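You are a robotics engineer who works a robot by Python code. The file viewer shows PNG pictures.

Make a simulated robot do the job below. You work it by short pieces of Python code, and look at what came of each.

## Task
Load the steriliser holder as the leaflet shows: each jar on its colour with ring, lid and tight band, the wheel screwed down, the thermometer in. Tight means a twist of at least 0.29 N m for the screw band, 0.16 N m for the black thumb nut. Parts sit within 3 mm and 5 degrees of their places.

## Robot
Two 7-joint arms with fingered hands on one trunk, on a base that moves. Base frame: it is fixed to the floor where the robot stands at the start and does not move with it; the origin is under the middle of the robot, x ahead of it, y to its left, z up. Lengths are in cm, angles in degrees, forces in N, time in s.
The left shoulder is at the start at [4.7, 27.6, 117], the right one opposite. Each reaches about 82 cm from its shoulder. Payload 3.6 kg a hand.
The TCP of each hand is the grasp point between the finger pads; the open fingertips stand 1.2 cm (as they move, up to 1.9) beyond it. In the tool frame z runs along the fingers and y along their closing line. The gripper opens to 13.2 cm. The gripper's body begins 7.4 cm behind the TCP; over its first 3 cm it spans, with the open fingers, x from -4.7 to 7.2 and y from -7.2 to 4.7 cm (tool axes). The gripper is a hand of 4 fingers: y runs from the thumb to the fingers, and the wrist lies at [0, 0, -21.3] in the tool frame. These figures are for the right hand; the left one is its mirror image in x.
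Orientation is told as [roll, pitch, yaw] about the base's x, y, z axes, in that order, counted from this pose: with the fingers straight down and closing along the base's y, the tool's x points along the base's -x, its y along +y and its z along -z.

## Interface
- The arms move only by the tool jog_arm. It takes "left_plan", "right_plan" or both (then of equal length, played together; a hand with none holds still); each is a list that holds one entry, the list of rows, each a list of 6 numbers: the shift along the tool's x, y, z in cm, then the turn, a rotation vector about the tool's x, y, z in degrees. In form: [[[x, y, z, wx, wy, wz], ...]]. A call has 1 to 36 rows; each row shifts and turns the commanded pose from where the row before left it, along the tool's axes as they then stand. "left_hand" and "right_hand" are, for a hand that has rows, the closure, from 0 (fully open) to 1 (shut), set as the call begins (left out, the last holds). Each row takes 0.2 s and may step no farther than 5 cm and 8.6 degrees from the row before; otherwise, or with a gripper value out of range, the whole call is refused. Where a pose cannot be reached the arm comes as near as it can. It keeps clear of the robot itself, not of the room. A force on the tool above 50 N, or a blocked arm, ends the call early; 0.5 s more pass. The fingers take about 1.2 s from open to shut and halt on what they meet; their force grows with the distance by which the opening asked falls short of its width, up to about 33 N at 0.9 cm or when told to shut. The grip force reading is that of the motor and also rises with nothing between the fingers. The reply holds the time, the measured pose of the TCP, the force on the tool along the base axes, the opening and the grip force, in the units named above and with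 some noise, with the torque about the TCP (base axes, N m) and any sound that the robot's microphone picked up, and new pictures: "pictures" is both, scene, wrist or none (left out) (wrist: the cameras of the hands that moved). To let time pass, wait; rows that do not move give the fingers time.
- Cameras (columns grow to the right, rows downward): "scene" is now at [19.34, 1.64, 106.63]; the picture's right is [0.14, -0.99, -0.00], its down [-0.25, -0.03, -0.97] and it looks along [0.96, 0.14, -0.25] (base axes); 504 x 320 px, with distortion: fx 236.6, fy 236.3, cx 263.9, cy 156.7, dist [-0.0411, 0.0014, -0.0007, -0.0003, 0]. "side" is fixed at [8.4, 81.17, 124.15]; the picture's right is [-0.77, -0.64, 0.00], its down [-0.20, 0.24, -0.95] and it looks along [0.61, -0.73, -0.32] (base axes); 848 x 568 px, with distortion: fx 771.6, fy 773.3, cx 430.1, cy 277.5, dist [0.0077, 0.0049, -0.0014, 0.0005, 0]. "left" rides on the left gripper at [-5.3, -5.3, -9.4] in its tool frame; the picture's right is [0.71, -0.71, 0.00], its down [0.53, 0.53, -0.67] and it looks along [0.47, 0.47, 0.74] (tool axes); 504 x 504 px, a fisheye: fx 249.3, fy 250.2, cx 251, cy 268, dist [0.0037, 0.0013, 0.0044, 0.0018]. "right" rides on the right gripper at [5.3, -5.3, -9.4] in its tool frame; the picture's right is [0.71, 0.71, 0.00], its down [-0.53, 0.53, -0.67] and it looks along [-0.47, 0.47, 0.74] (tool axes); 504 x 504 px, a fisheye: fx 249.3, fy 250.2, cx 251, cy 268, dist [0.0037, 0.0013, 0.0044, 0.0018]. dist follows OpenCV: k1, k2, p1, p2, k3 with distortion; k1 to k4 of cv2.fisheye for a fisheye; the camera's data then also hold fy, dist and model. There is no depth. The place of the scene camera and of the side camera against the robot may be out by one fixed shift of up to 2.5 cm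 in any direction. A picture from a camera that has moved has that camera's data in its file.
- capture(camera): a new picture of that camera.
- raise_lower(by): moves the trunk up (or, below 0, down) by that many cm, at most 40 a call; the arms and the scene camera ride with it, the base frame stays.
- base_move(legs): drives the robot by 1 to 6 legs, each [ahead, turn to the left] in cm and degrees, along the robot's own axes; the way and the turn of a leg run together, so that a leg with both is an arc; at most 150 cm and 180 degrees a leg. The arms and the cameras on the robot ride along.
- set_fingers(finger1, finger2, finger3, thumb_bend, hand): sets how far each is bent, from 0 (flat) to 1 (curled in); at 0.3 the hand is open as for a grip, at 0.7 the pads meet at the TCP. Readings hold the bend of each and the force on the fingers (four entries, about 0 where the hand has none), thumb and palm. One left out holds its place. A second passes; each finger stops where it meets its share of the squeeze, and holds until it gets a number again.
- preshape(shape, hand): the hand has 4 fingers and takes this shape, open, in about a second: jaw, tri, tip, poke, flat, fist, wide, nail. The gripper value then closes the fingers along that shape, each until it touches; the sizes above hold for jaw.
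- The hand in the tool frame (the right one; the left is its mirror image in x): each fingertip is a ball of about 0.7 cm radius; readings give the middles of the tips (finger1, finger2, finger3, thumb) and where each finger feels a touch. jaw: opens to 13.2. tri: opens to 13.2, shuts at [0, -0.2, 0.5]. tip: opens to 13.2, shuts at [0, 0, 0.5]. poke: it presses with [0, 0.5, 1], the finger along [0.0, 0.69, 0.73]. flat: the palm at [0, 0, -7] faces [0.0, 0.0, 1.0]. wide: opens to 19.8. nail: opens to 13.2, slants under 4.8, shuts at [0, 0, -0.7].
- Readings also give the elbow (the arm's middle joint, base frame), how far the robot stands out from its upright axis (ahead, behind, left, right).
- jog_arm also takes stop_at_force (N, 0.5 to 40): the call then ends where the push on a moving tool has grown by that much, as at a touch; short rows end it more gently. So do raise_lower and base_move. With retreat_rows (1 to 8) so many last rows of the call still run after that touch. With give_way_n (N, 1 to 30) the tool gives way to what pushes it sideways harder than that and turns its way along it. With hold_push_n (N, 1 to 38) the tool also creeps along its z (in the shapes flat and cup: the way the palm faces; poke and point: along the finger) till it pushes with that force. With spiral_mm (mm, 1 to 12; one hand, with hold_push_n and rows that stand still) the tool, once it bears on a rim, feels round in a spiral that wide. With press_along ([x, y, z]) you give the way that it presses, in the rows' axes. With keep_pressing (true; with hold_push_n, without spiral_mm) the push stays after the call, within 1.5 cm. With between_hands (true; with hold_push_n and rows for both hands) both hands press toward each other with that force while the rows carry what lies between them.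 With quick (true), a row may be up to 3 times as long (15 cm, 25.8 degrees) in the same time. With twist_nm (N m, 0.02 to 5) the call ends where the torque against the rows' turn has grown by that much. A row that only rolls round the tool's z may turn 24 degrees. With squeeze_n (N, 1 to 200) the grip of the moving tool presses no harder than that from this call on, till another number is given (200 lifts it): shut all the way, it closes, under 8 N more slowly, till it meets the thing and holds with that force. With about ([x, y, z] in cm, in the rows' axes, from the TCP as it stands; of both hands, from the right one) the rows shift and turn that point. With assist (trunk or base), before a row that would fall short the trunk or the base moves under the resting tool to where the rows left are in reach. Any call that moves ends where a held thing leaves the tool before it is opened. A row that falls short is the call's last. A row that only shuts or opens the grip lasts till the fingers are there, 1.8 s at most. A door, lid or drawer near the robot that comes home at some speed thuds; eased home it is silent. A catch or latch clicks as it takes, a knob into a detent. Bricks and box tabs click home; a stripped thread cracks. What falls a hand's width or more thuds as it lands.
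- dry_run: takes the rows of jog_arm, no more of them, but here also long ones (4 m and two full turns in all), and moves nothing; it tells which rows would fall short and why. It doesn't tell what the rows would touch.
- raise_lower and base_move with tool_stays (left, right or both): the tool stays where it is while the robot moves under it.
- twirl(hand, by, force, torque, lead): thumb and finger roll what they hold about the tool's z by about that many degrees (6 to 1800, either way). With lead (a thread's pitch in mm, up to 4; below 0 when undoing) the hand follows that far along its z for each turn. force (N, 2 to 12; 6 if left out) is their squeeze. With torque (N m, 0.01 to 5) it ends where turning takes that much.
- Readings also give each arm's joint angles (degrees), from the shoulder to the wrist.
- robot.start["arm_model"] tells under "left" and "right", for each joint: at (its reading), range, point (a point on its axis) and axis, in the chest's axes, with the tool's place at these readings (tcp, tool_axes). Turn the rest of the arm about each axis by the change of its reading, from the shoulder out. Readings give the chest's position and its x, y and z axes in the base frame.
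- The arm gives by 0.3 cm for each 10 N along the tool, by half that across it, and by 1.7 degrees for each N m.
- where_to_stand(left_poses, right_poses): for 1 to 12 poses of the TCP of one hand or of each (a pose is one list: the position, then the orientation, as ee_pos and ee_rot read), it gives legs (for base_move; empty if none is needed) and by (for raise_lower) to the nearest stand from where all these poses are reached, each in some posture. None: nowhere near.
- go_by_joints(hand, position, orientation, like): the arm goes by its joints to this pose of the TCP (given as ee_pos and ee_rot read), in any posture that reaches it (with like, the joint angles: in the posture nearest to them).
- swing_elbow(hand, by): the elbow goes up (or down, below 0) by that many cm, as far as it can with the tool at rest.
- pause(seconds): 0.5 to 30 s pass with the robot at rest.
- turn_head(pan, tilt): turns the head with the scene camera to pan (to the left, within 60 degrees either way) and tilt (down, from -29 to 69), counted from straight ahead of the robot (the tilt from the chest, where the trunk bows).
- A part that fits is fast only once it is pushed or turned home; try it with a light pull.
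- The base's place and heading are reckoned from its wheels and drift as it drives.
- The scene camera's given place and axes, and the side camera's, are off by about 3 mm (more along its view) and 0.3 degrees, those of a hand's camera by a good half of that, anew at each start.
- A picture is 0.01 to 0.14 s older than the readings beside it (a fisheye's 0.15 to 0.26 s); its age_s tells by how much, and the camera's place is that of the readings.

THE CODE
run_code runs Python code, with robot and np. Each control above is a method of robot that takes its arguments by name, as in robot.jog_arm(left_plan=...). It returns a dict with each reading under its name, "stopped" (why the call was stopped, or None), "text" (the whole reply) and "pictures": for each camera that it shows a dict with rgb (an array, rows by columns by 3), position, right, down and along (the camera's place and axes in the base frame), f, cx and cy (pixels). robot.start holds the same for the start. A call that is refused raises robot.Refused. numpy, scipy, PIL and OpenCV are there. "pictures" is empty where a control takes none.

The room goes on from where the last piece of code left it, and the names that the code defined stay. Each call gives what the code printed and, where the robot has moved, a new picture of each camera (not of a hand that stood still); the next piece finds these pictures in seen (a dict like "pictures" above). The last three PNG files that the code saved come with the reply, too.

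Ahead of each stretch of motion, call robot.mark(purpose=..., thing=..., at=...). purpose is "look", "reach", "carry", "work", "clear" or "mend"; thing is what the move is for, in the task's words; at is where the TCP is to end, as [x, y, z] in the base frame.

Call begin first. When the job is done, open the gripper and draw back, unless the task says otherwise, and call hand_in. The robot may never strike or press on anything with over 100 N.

Request:
begin()

```text
The code runs in /workdir/runs/start0.
clock: 0.0
left_ee_pos: [45.01, 20.31, 117.33]
left_ee_rot: [0.0, 0.0, 0.0]
left_contact_force: [-0.5, 0.0, 0.5]
left_wrist_torque: [0.01, 0.02, 0.0]
left_opening: 13.19
left_finger_force: 0.0
left_shape: jaw
left_bend: [0.3, 0.3, 0.3, 0.3]
left_finger forces: [0.0, 0.0, 0.0, 0.1, 0.1, 0.0]
left_fingertips: [[-7.24, -0.02, 0.54], [-0.06, 7.26, 0.5], [7.28, 0.0, 0.54], [-0.03, -7.33, 0.49]]
left_joint angles: [96.9, 53.8, -52.7, 90.6, -73.9, 115.2, -26.3]
left_elbow: [31.05, 42.12, 126.07]
right_ee_pos: [38.95, -15.81, 106.77]
right_ee_rot: [0.0, 0.2, 0.0]
right_contact_force: [-0.3, -0.7, 0.8]
right_wrist_torque: [-0.01, -0.01, 0.0]
right_opening: 13.19
right_finger_force: 0.0
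right_shape: jaw
right_bend: [0.3, 0.3, 0.3, 0.3]
right_finger forces: [0.0, 0.0, 0.1, 0.0, 0.0, 0.1]
right_fingertips: [[7.26, -0.02, 0.49], [-0.08, 7.15, 0.58], [-7.23, 0.0, 0.5], [-0.09, -7.3, 0.52]]
right_joint angles: [82.5, 49.0, -49.0, 113.1, 100.3, -109.2, -7.4]
right_elbow: [32.07, -42.21, 118.04]
trunk travel left (down, up): [-42.5, 25.1]
robot x, y, heading: [0.07, 0.08, -0.1]
stands out: [53.1, 25.0, 49.4, 49.1]
chest position: [0.66, 0.13, 114.8]
chest axes: [[0.9996, -0.0001, -0.0296], [0.0001, 1.0, 0.0], [0.0296, 0.0, 0.9996]]
head pan, tilt: [8.0, 14.3]
at 0 s; pictures: scene, right, left, side
```

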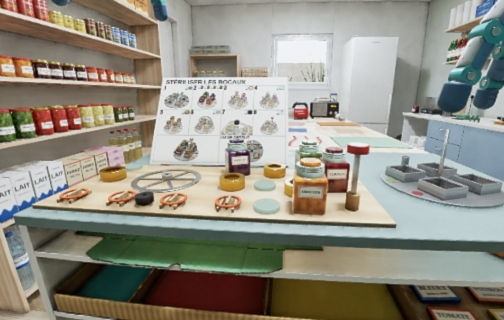

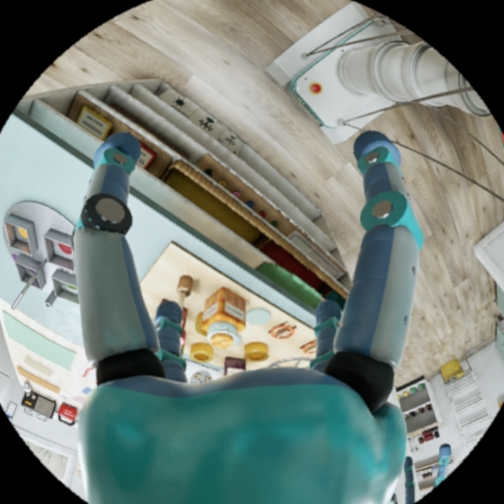

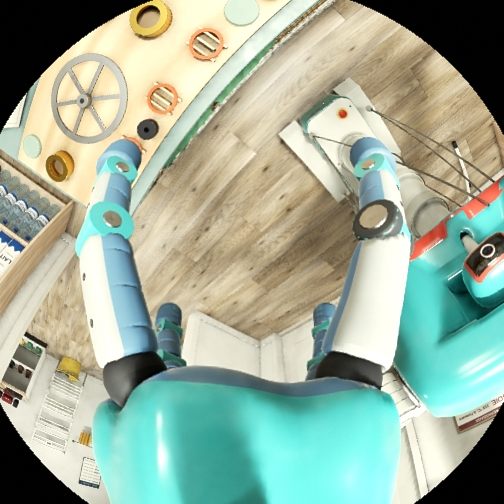

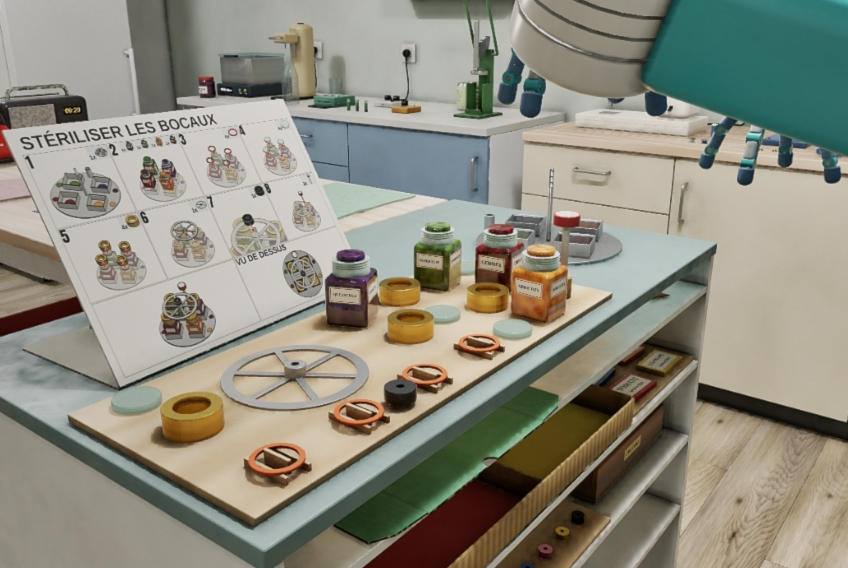

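```python
import numpy as np, cv2, os
from PIL import Image
print(os.getcwd())
S=robot.start
print(S.keys())
for k,p in S['pictures'].items():
    print(k,{kk:(vv if kk!='rgb' else vv.shape) for kk,vv in p.items()})
print(S['arm_model'])
def save(img,name,box=None,z=1):
    a=img['rgb'] if isinstance(img,dict) else img
    a=np.asarray(a).astype(np.uint8)
    if box is not None:
        a=a[box[1]:box[3],box[0]:box[2]]
    if z!=1: a=cv2.resize(a,None,fx=z,fy=z,interpolation=cv2.INTER_CUBIC)
    Image.fromarray(a).save(name)
save(S['pictures']['side'],'leaf.png',(0,90,370,400),4)
save(S['pictures']['side'],'side_parts.png',(50,150,650,540),2.5)
save(S['pictures']['scene'],'scene.png',None,3)
```

```text
/workdir/runs/start0
dict_keys(['stopped', 'text', 'clock', 'left_ee_pos', 'left_ee_rot', 'left_contact_force', 'left_wrist_torque', 'left_opening', 'left_finger_force', 'left_shape', 'left_bend', 'left_finger forces', 'left_fingertips', 'left_joint angles', 'left_elbow', 'right_ee_pos', 'right_ee_rot', 'right_contact_force', 'right_wrist_torque', 'right_opening', 'right_finger_force', 'right_shape', 'right_bend', 'right_finger forces', 'right_fingertips', 'right_joint angles', 'right_elbow', 'trunk travel left (down, up)', 'robot x, y, heading', 'stands out', 'chest position', 'chest axes', 'head pan, tilt', 'pictures', 'arm_model'])
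scene {'position': array([ 19.34,   1.64, 106.63]), 'right': array([ 1.393e-01, -9.903e-01, -1.000e-04]), 'down': array([-0.2458, -0.0344, -0.9687]), 'along': array([ 0.9593,  0.135 , -0.2482]), 'f': 236.6, 'cx': 263.9, 'cy': 156.7, 'fy': 236.3, 'dist': array([-0.0411,  0.0014, -0.0007, -0.0003,  0.    ]), 'model': 'radial', 'age_s': 0.101, 'rgb': (320, 504, 3)}
right {'position': array([ 33.5 , -21.18, 116.16]), 'right': array([-0.7079,  0.7063,  0.    ]), 'down': array([0.5253, 0.5265, 0.6685]), 'along': array([ 0.4721,  0.4733, -0.7437]), 'f': 249.3, 'cx': 251.0, 'cy': 268.0, 'fy': 250.2, 'dist': array([0.0037, 0.0013, 0.0044, 0.0018]), 'model': 'fisheye', 'age_s': 0.223, 'rgb': (504, 504, 3)}
left {'position': array([ 50.39,  15.15, 126.75]), 'right': array([-7.060e-01, -7.082e-01,  5.000e-04]), 'down': array([-0.5261,  0.5249,  0.669 ]), 'along': array([-0.474 ,  0.4721, -0.7432]), 'f': 249.3, 'cx': 251.0, 'cy': 268.0, 'fy': 250.2, 'dist': array([0.0037, 0.0013, 0.0044, 0.0018]), 'model': 'fisheye', 'age_s': 0.195, 'rgb': (504, 504, 3)}
side {'position': array([  8.4 ,  81.17, 124.15]), 'right': array([-0.7668, -0.6419,  0.    ]), 'down': array([-0.2037,  0.2433, -0.9483]), 'along': array([ 0.6087, -0.7272, -0.3173]), 'f': 771.6, 'cx': 430.1, 'cy': 277.5, 'fy': 773.3, 'dist': array([ 0.0077,  0.0049, -0.0014,  0.0005,  0.    ]), 'model': 'radial', 'age_s': 0.096, 'rgb': (568, 848, 3)}
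{'left': {'at': [96.91, 53.76, -52.71, 90.63, -73.94, 115.21, -26.31], 'range': [[-66.0, 170.0], [-23.0, 147.0], [-147.0, 147.0], [2.0, 144.0], [-164.0, 164.0], [-115.0, 115.0], [-172.0, 172.0]], 'point': [[1.88, 21.46, 0.15], [3.88, 27.59, 2.3], [11.34, 32.66, 4.82], [29.9, 42.12, 11.99], [35.82, 36.19, 16.82], [43.43, 20.31, 25.39], [43.59, 20.31, 19.89]], 'axis': [[0.0003, -0.9553, -0.2955], [-0.1213, -0.2934, 0.9483], [-0.797, -0.5407, -0.2692], [0.455, -0.2443, -0.8564], [-0.3884, 0.8109, -0.4377], [0.8959, 0.4434, 0.0265], [-0.0296, 0.0001, 0.9996]], 'slides': [False, False, False, False, False, False, False], 'tcp': [44.05, 20.31, 4.11], 'tool_axes': [[-0.9996, -0.0002, -0.0296], [-0.0002, 1.0, -0.0001], [0.0296, -0.0001, -0.9996]]}, 'right': {'at': [82.52, 49.03, -48.98, 113.06, 100.27, -109.23, -7.42], 'range': [[-66.0, 170.0], [-23.0, 147.0], [-147.0, 147.0], [2.0, 144.0], [-164.0, 164.0], [-115.0, 115.0], [-172.0, 172.0]], 'point': [[1.88, -21.46, 0.15], [3.88, -27.74, 1.82], [11.76, -32.77, 2.3], [31.55, -42.19, 4.53], [35.39, -34.09, 8.17], [37.57, -15.76, 14.68], [37.73, -15.76, 9.19]], 'axis': [[-0.0003, -0.9553, 0.2955], [-0.1293, -0.293, -0.9473], [0.8423, -0.5367, 0.051], [-0.2459, -0.2983, 0.9222], [0.1114, 0.9365, 0.3326], [0.9913, -0.1284, 0.0294], [0.0297, -0.0001, -0.9996]], 'slides': [False, False, False, False, False, False, False], 'tcp': [38.2, -15.76, -6.6], 'tool_axes': [[-0.9996, -0.0008, -0.0297], [-0.0008, 1.0, -0.0001], [0.0297, -0.0001, -0.9996]]}}
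at 0 s; pictures: leaf.png, side_parts.png, scene.png
```

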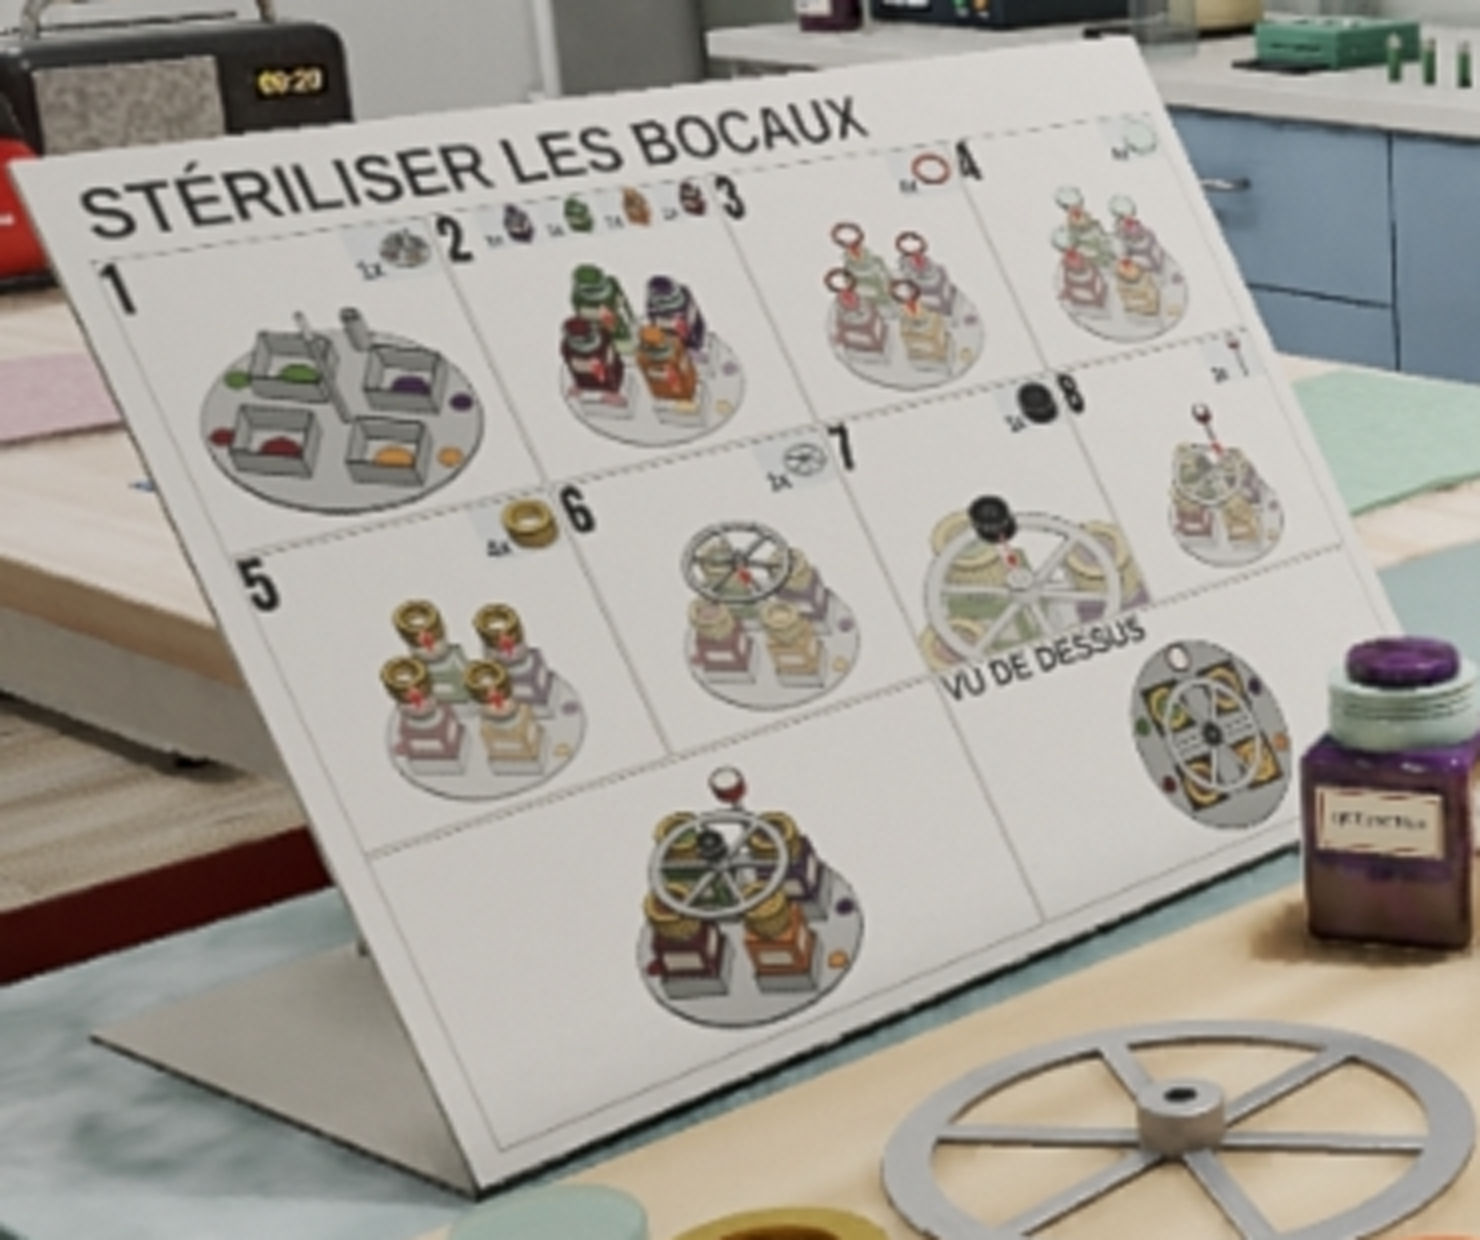

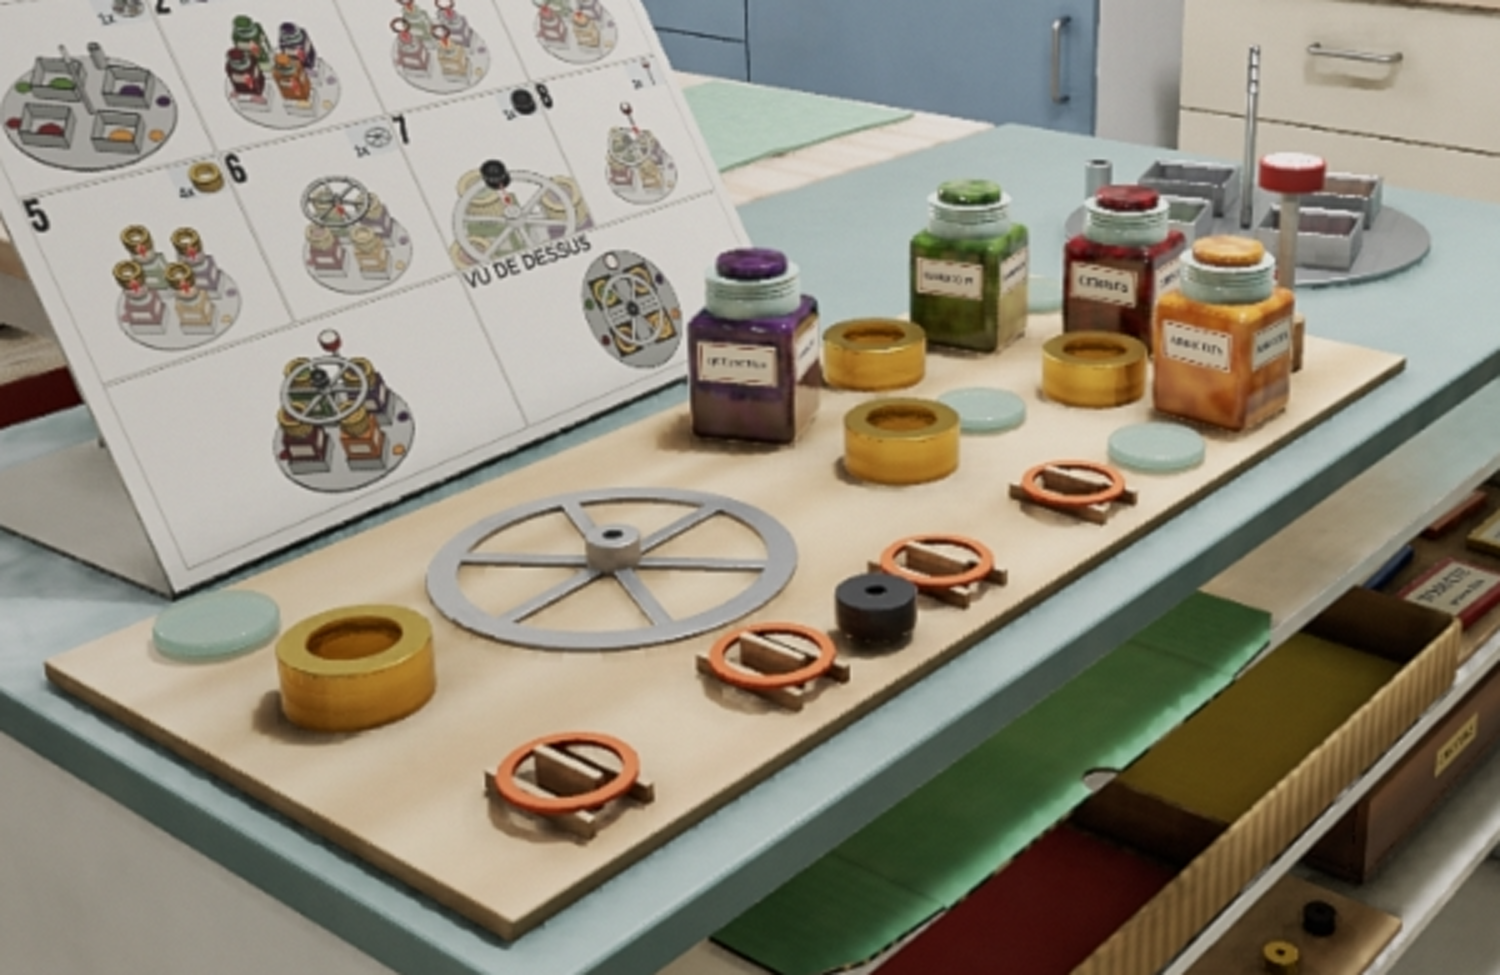

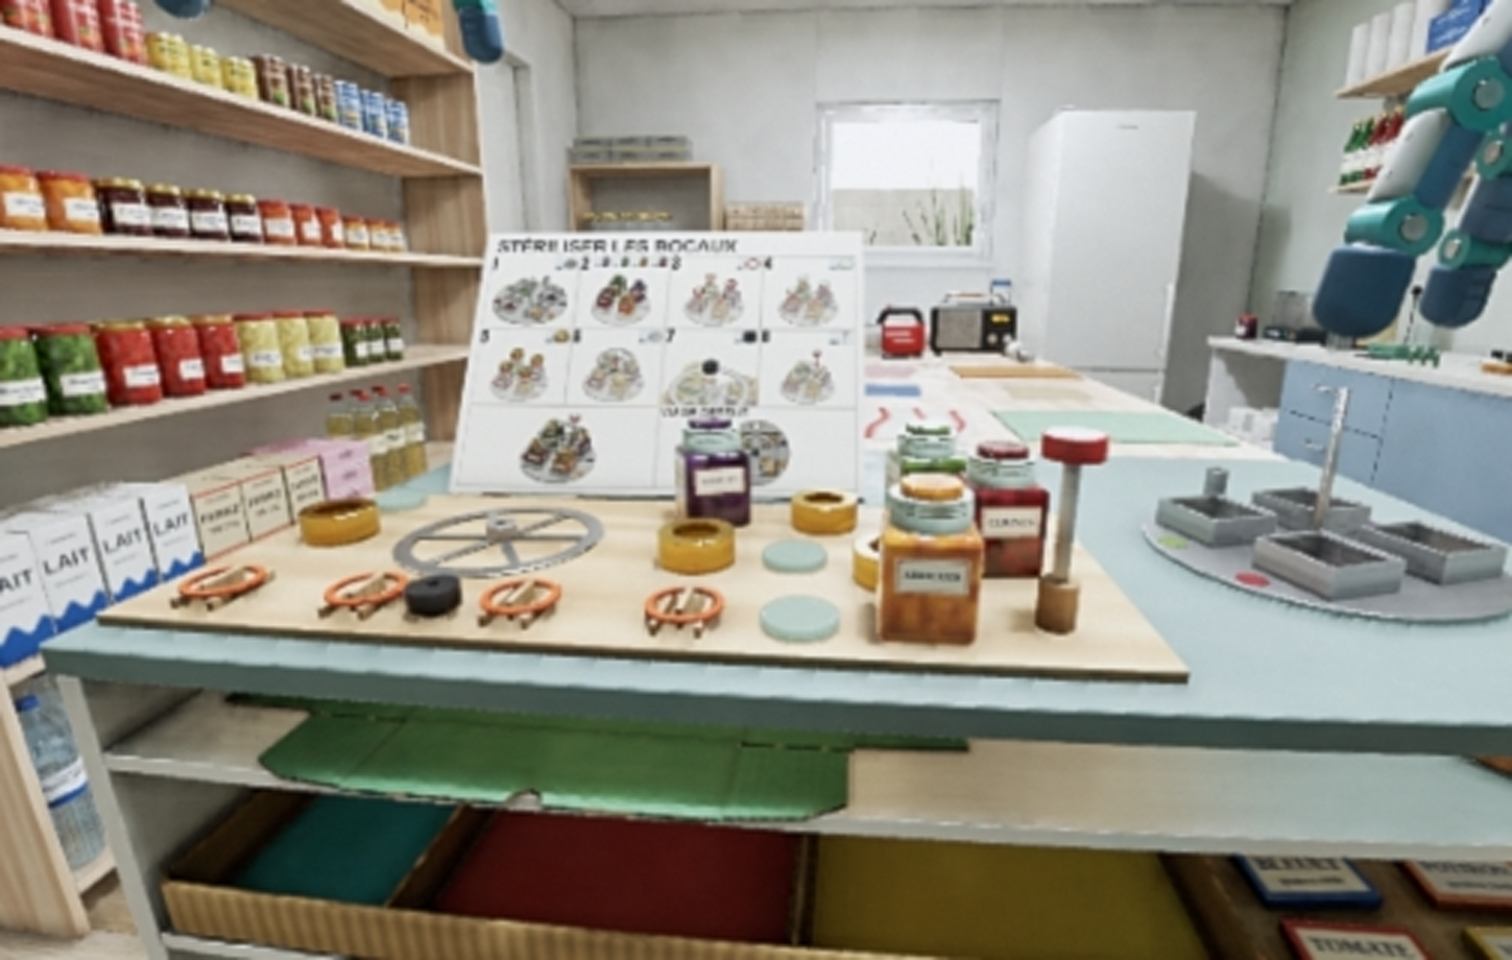

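```python
lib = r'''
import numpy as np, cv2
from PIL import Image, ImageDraw
from scipy.spatial.transform import Rotation as Rot
from scipy.optimize import least_squares
np.set_printoptions(precision=2,suppress=True,linewidth=160)
def K(c): return np.array([[c['f'],0,c['cx']],[0,c.get('fy',c['f']),c['cy']],[0,0,1.]])
def CR(c):
    R=np.array([c['right'],c['down'],c['along']],float)
    u,s,vt=np.linalg.svd(R); return u@vt
def proj(c,P):
    P=np.asarray(P,float); sh=P.shape[:-1]; P=P.reshape(-1,3)
    Q=(P-c['position'])@CR(c).T
    d=np.asarray(c['dist'],float)
    if c['model']=='fisheye':
        r=np.hypot(Q[:,0],Q[:,1]); th=np.arctan2(r,Q[:,2])
        td=th*(1+d[0]*th**2+d[1]*th**4+d[2]*th**6+d[3]*th**8)
        x=Q[:,0]/np.maximum(r,1e-9)*td; y=Q[:,1]/np.maximum(r,1e-9)*td
    else:
        a=Q[:,0]/Q[:,2]; b=Q[:,1]/Q[:,2]; r2=a*a+b*b
        k=1+d[0]*r2+d[1]*r2**2+d[4]*r2**3
        x=a*k+2*d[2]*a*b+d[3]*(r2+2*a*a); y=b*k+d[2]*(r2+2*b*b)+2*d[3]*a*b
    return np.stack([x*c['f']+c['cx'],y*c['fy']+c['cy']],-1).reshape(sh+(2,))
def ray(c,uv):
    uv=np.asarray(uv,float); sh=uv.shape[:-1]; uv=uv.reshape(-1,2)
    x=(uv[:,0]-c['cx'])/c['f']; y=(uv[:,1]-c['cy'])/c['fy']; d=np.asarray(c['dist'],float)
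    if c['model']=='fisheye':
        td=np.hypot(x,y); th=td.copy()
        for i in range(20): th=td/(1+d[0]*th**2+d[1]*th**4+d[2]*th**6+d[3]*th**8)
        s=np.sin(th)/np.maximum(td,1e-9); Q=np.stack([x*s,y*s,np.cos(th)],-1)
    else:
        a=x.copy(); b=y.copy()
        for i in range(20):
            r2=a*a+b*b; k=1+d[0]*r2+d[1]*r2**2+d[4]*r2**3
            a,b=(x-2*d[2]*a*b-d[3]*(r2+2*a*a))/k,(y-d[2]*(r2+2*b*b)-2*d[3]*a*b)/k
        Q=np.stack([a,b,np.ones_like(a)],-1); Q/=np.linalg.norm(Q,axis=1)[:,None]
    return (Q@CR(c)).reshape(sh+(3,))
def onz(c,uv,z):
    r=ray(c,uv); t=(z-c['position'][2])/r[...,2]
    return c['position']+r*t[...,None] if r.ndim>1 else c['position']+r*t
def tri(obs):
    A=np.zeros((3,3)); b=np.zeros(3)
    for c,uv in obs:
        r=ray(c,uv); M=np.eye(3)-np.outer(r,r); A+=M; b+=M@c['position']
    P=np.linalg.solve(A,b)
    return P,[float(np.linalg.norm(np.cross(P-c['position'],ray(c,uv)))) for c,uv in obs]
def save(img,name,box=None,z=1,grid=0,curves=None,gain=1.0):
    a=img['rgb'] if isinstance(img,dict) else img
    a=np.clip(np.asarray(a).astype(np.float32)*gain,0,255)
    if box is None: box=(0,0,a.shape[1],a.shape[0])
    box=[int(round(v)) for v in box]
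    box=[max(box[0],0),max(box[1],0),min(box[2],a.shape[1]),min(box[3],a.shape[0])]
    a=a[box[1]:box[3],box[0]:box[2]]
    if z!=1: a=cv2.resize(a,None,fx=z,fy=z,interpolation=cv2.INTER_CUBIC)
    im=Image.fromarray(np.clip(a,0,255).astype(np.uint8)); dr=ImageDraw.Draw(im)
    T=lambda p:((p[0]-box[0]+.5)*z-.5,(p[1]-box[1]+.5)*z-.5)
    if grid:
        for x in range((box[0]//grid+1)*grid,box[2],grid):
            X=T((x,0))[0]; dr.line([(X,0),(X,8)],fill=(255,0,0)); dr.text((X+2,8),str(x),fill=(255,0,0))
            for y in range((box[1]//grid+1)*grid,box[3],grid):
                Y=T((0,y))[1]; dr.line([(X-2,Y),(X+2,Y)],fill=(255,0,255)); dr.line([(X,Y-2),(X,Y+2)],fill=(255,0,255))
        for y in range((box[1]//grid+1)*grid,box[3],grid):
            Y=T((0,y))[1]; dr.line([(0,Y),(8,Y)],fill=(255,0,0)); dr.text((10,Y-5),str(y),fill=(255,0,0))
    if curves:
        for cv,col in curves:
            cv=np.asarray(cv).reshape(-1,2)
            if len(cv)==1:
                X,Y=T(cv[0]); dr.line([(X-5,Y),(X+5,Y)],fill=col); dr.line([(X,Y-5),(X,Y+5)],fill=col)
            else: dr.line([T(p) for p in cv],fill=col,width=1)
    if name: im.save(name)
    return im
def tile(ims,name,cols=2):
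    w=max(i.width for i in ims); h=max(i.height for i in ims); rows=(len(ims)+cols-1)//cols
    o=Image.new('RGB',(w*cols,h*rows))
    for k,i in enumerate(ims): o.paste(i,((k%cols)*w,(k//cols)*h))
    o.save(name)
def circ(C,r,n=72):
    t=np.linspace(0,2*np.pi,n+1); return np.asarray(C,float)+r*np.stack([np.cos(t),np.sin(t),0*t],-1)
def sq(C,a,yaw,b=None):
    b=a if b is None else b
    y=np.radians(yaw); u=np.array([np.cos(y),np.sin(y),0]); v=np.array([-np.sin(y),np.cos(y),0])
    p=[np.asarray(C,float)+i*a/2*u+j*b/2*v for i,j in [(1,1),(-1,1),(-1,-1),(1,-1),(1,1)]]
    return np.concatenate([np.linspace(p[i],p[i+1],10) for i in range(4)])
def ortho(c,z,x0,x1,y0,y1,res=0.05):
    xs=np.arange(x1,x0,-res); ys=np.arange(y1,y0,-res)
    X,Y=np.meshgrid(xs,ys,indexing='ij'); uv=proj(c,np.stack([X,Y,0*X+z],-1)).astype(np.float32)
    return cv2.remap(np.asarray(c['rgb']).astype(np.float32),uv[...,0],uv[...,1],cv2.INTER_CUBIC)
R0=np.diag([-1.,1,-1])
def rpy2R(rpy): return Rot.from_euler('xyz',rpy,degrees=True).as_matrix()@R0
def R2rpy(R): return Rot.from_matrix(R@R0.T).as_euler('xyz',degrees=True)
'''
open('lib.py','w').write(lib); exec(lib)
def cap(cam,n=6):
    acc=None
    for i in range(n):
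        r=robot.capture(camera=cam); p=r['pictures'][cam]
        acc=p['rgb'].astype(np.float32) if acc is None else acc+p['rgb']
    p=dict(p); p['rgb']=acc/n; return p
r=robot.capture(camera='scene'); print(r['text'])
C0={k:cap(k,8) for k in ['scene','side','left','right']}
print(robot.capture(camera='scene')['text'])
save(C0['scene'],'a.png',(10,120,270,240),6,grid=10)
save(C0['scene'],'b.png',(250,110,504,240),6,grid=10)
save(C0['side'],'c.png',(380,150,660,370),5.5,grid=10)
```

```text
taken
taken
at 0 s; pictures: a.png, b.png, c.png
```

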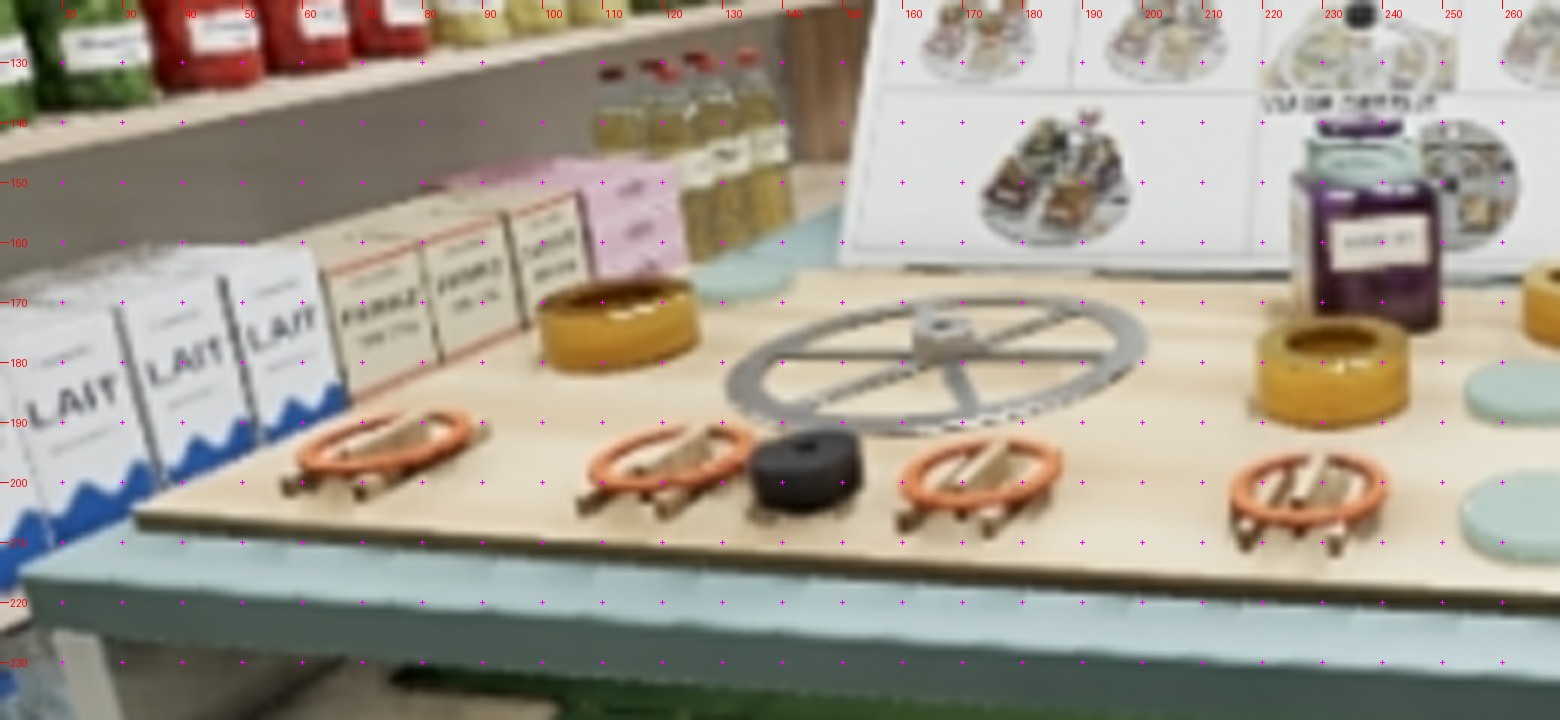

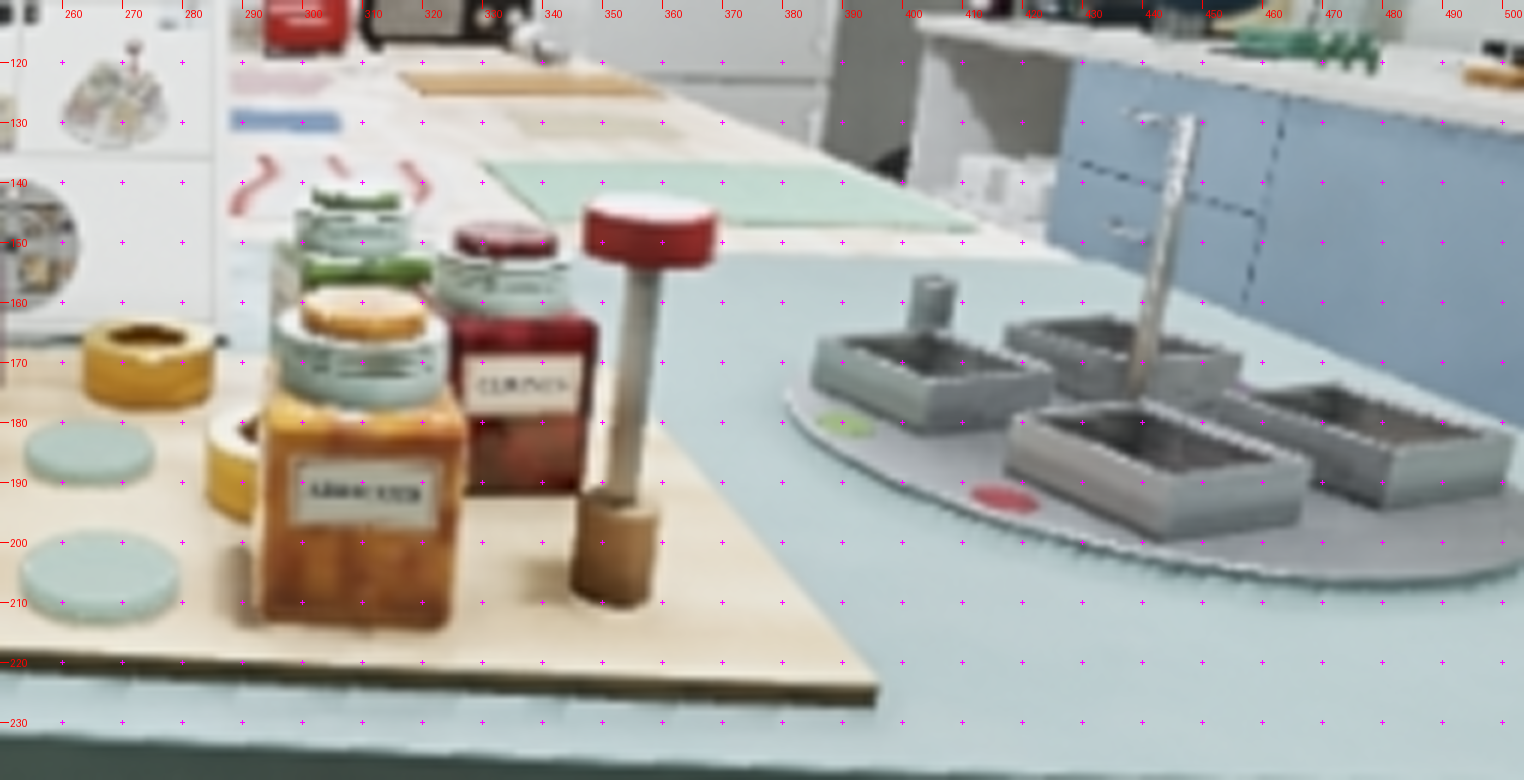

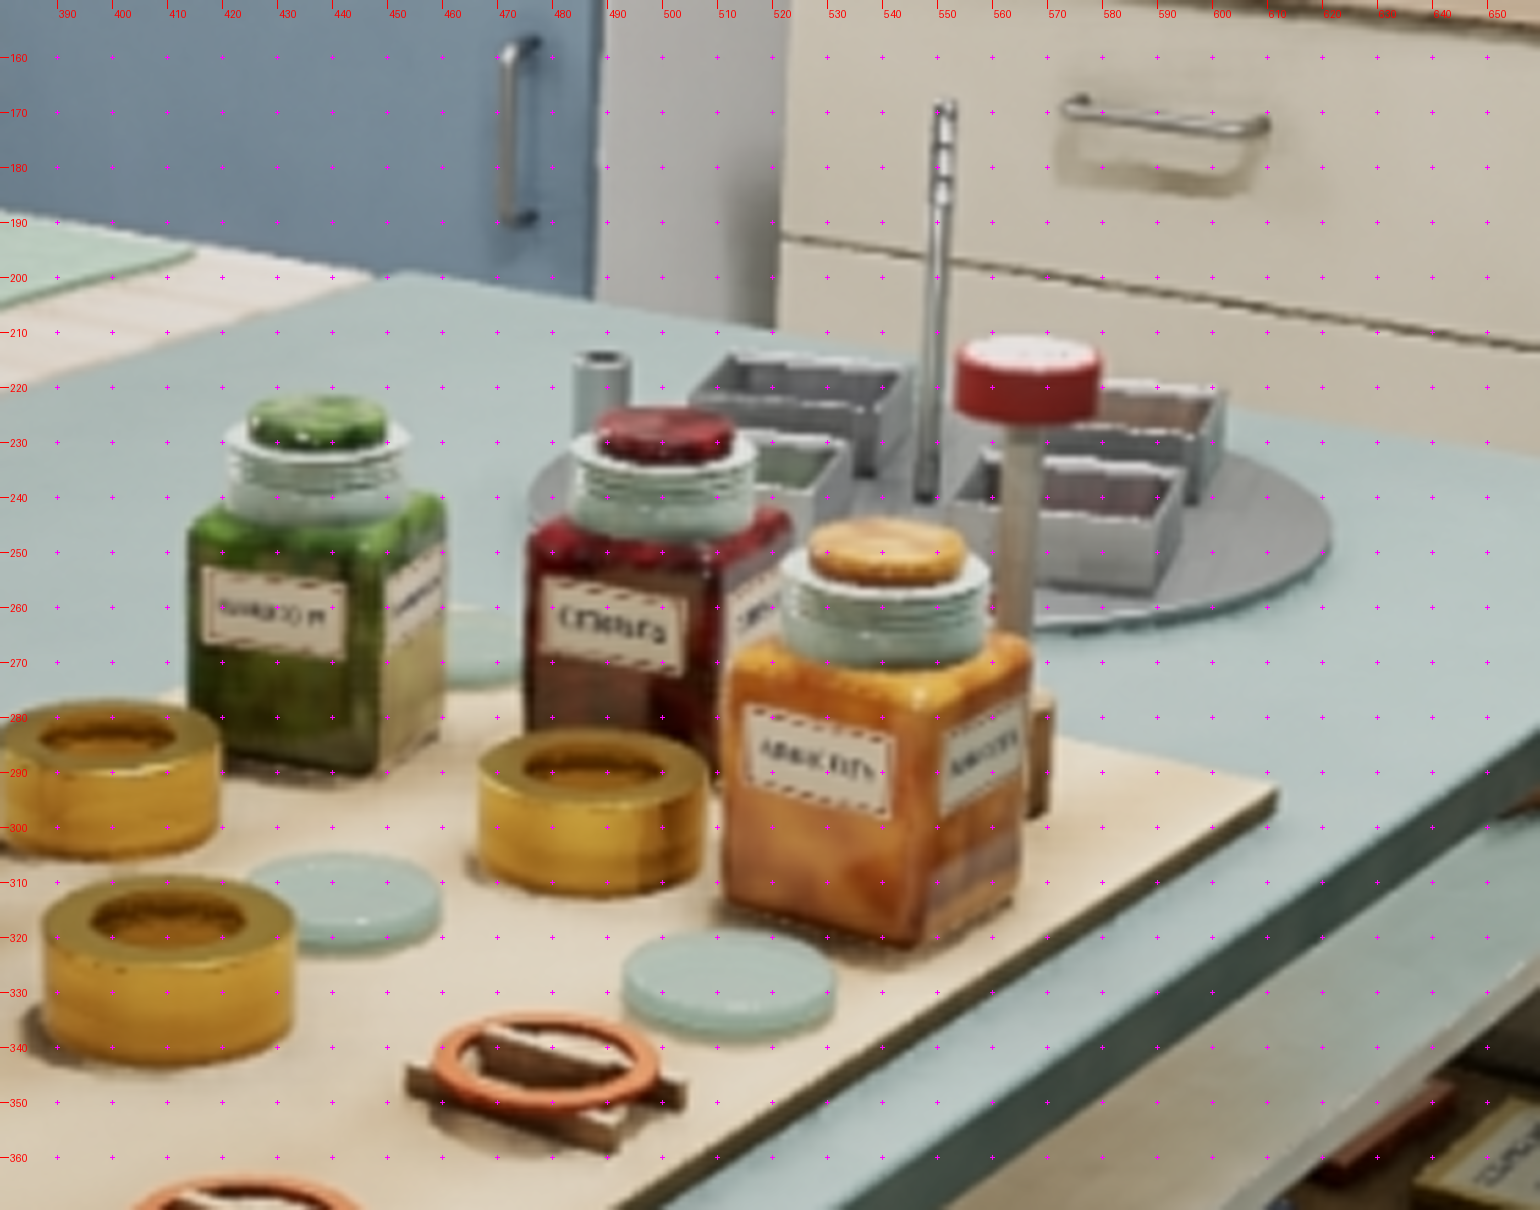

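```python
save(C0['side'],'a.png',(60,330,440,540),4,grid=10)
save(C0['left'],'b.png',(10,0,290,210),5.5,grid=10)
save(C0['right'],'c.png',(0,180,340,400),4.5,grid=10)
```

```text
at 0 s; pictures: a.png, b.png, c.png
```

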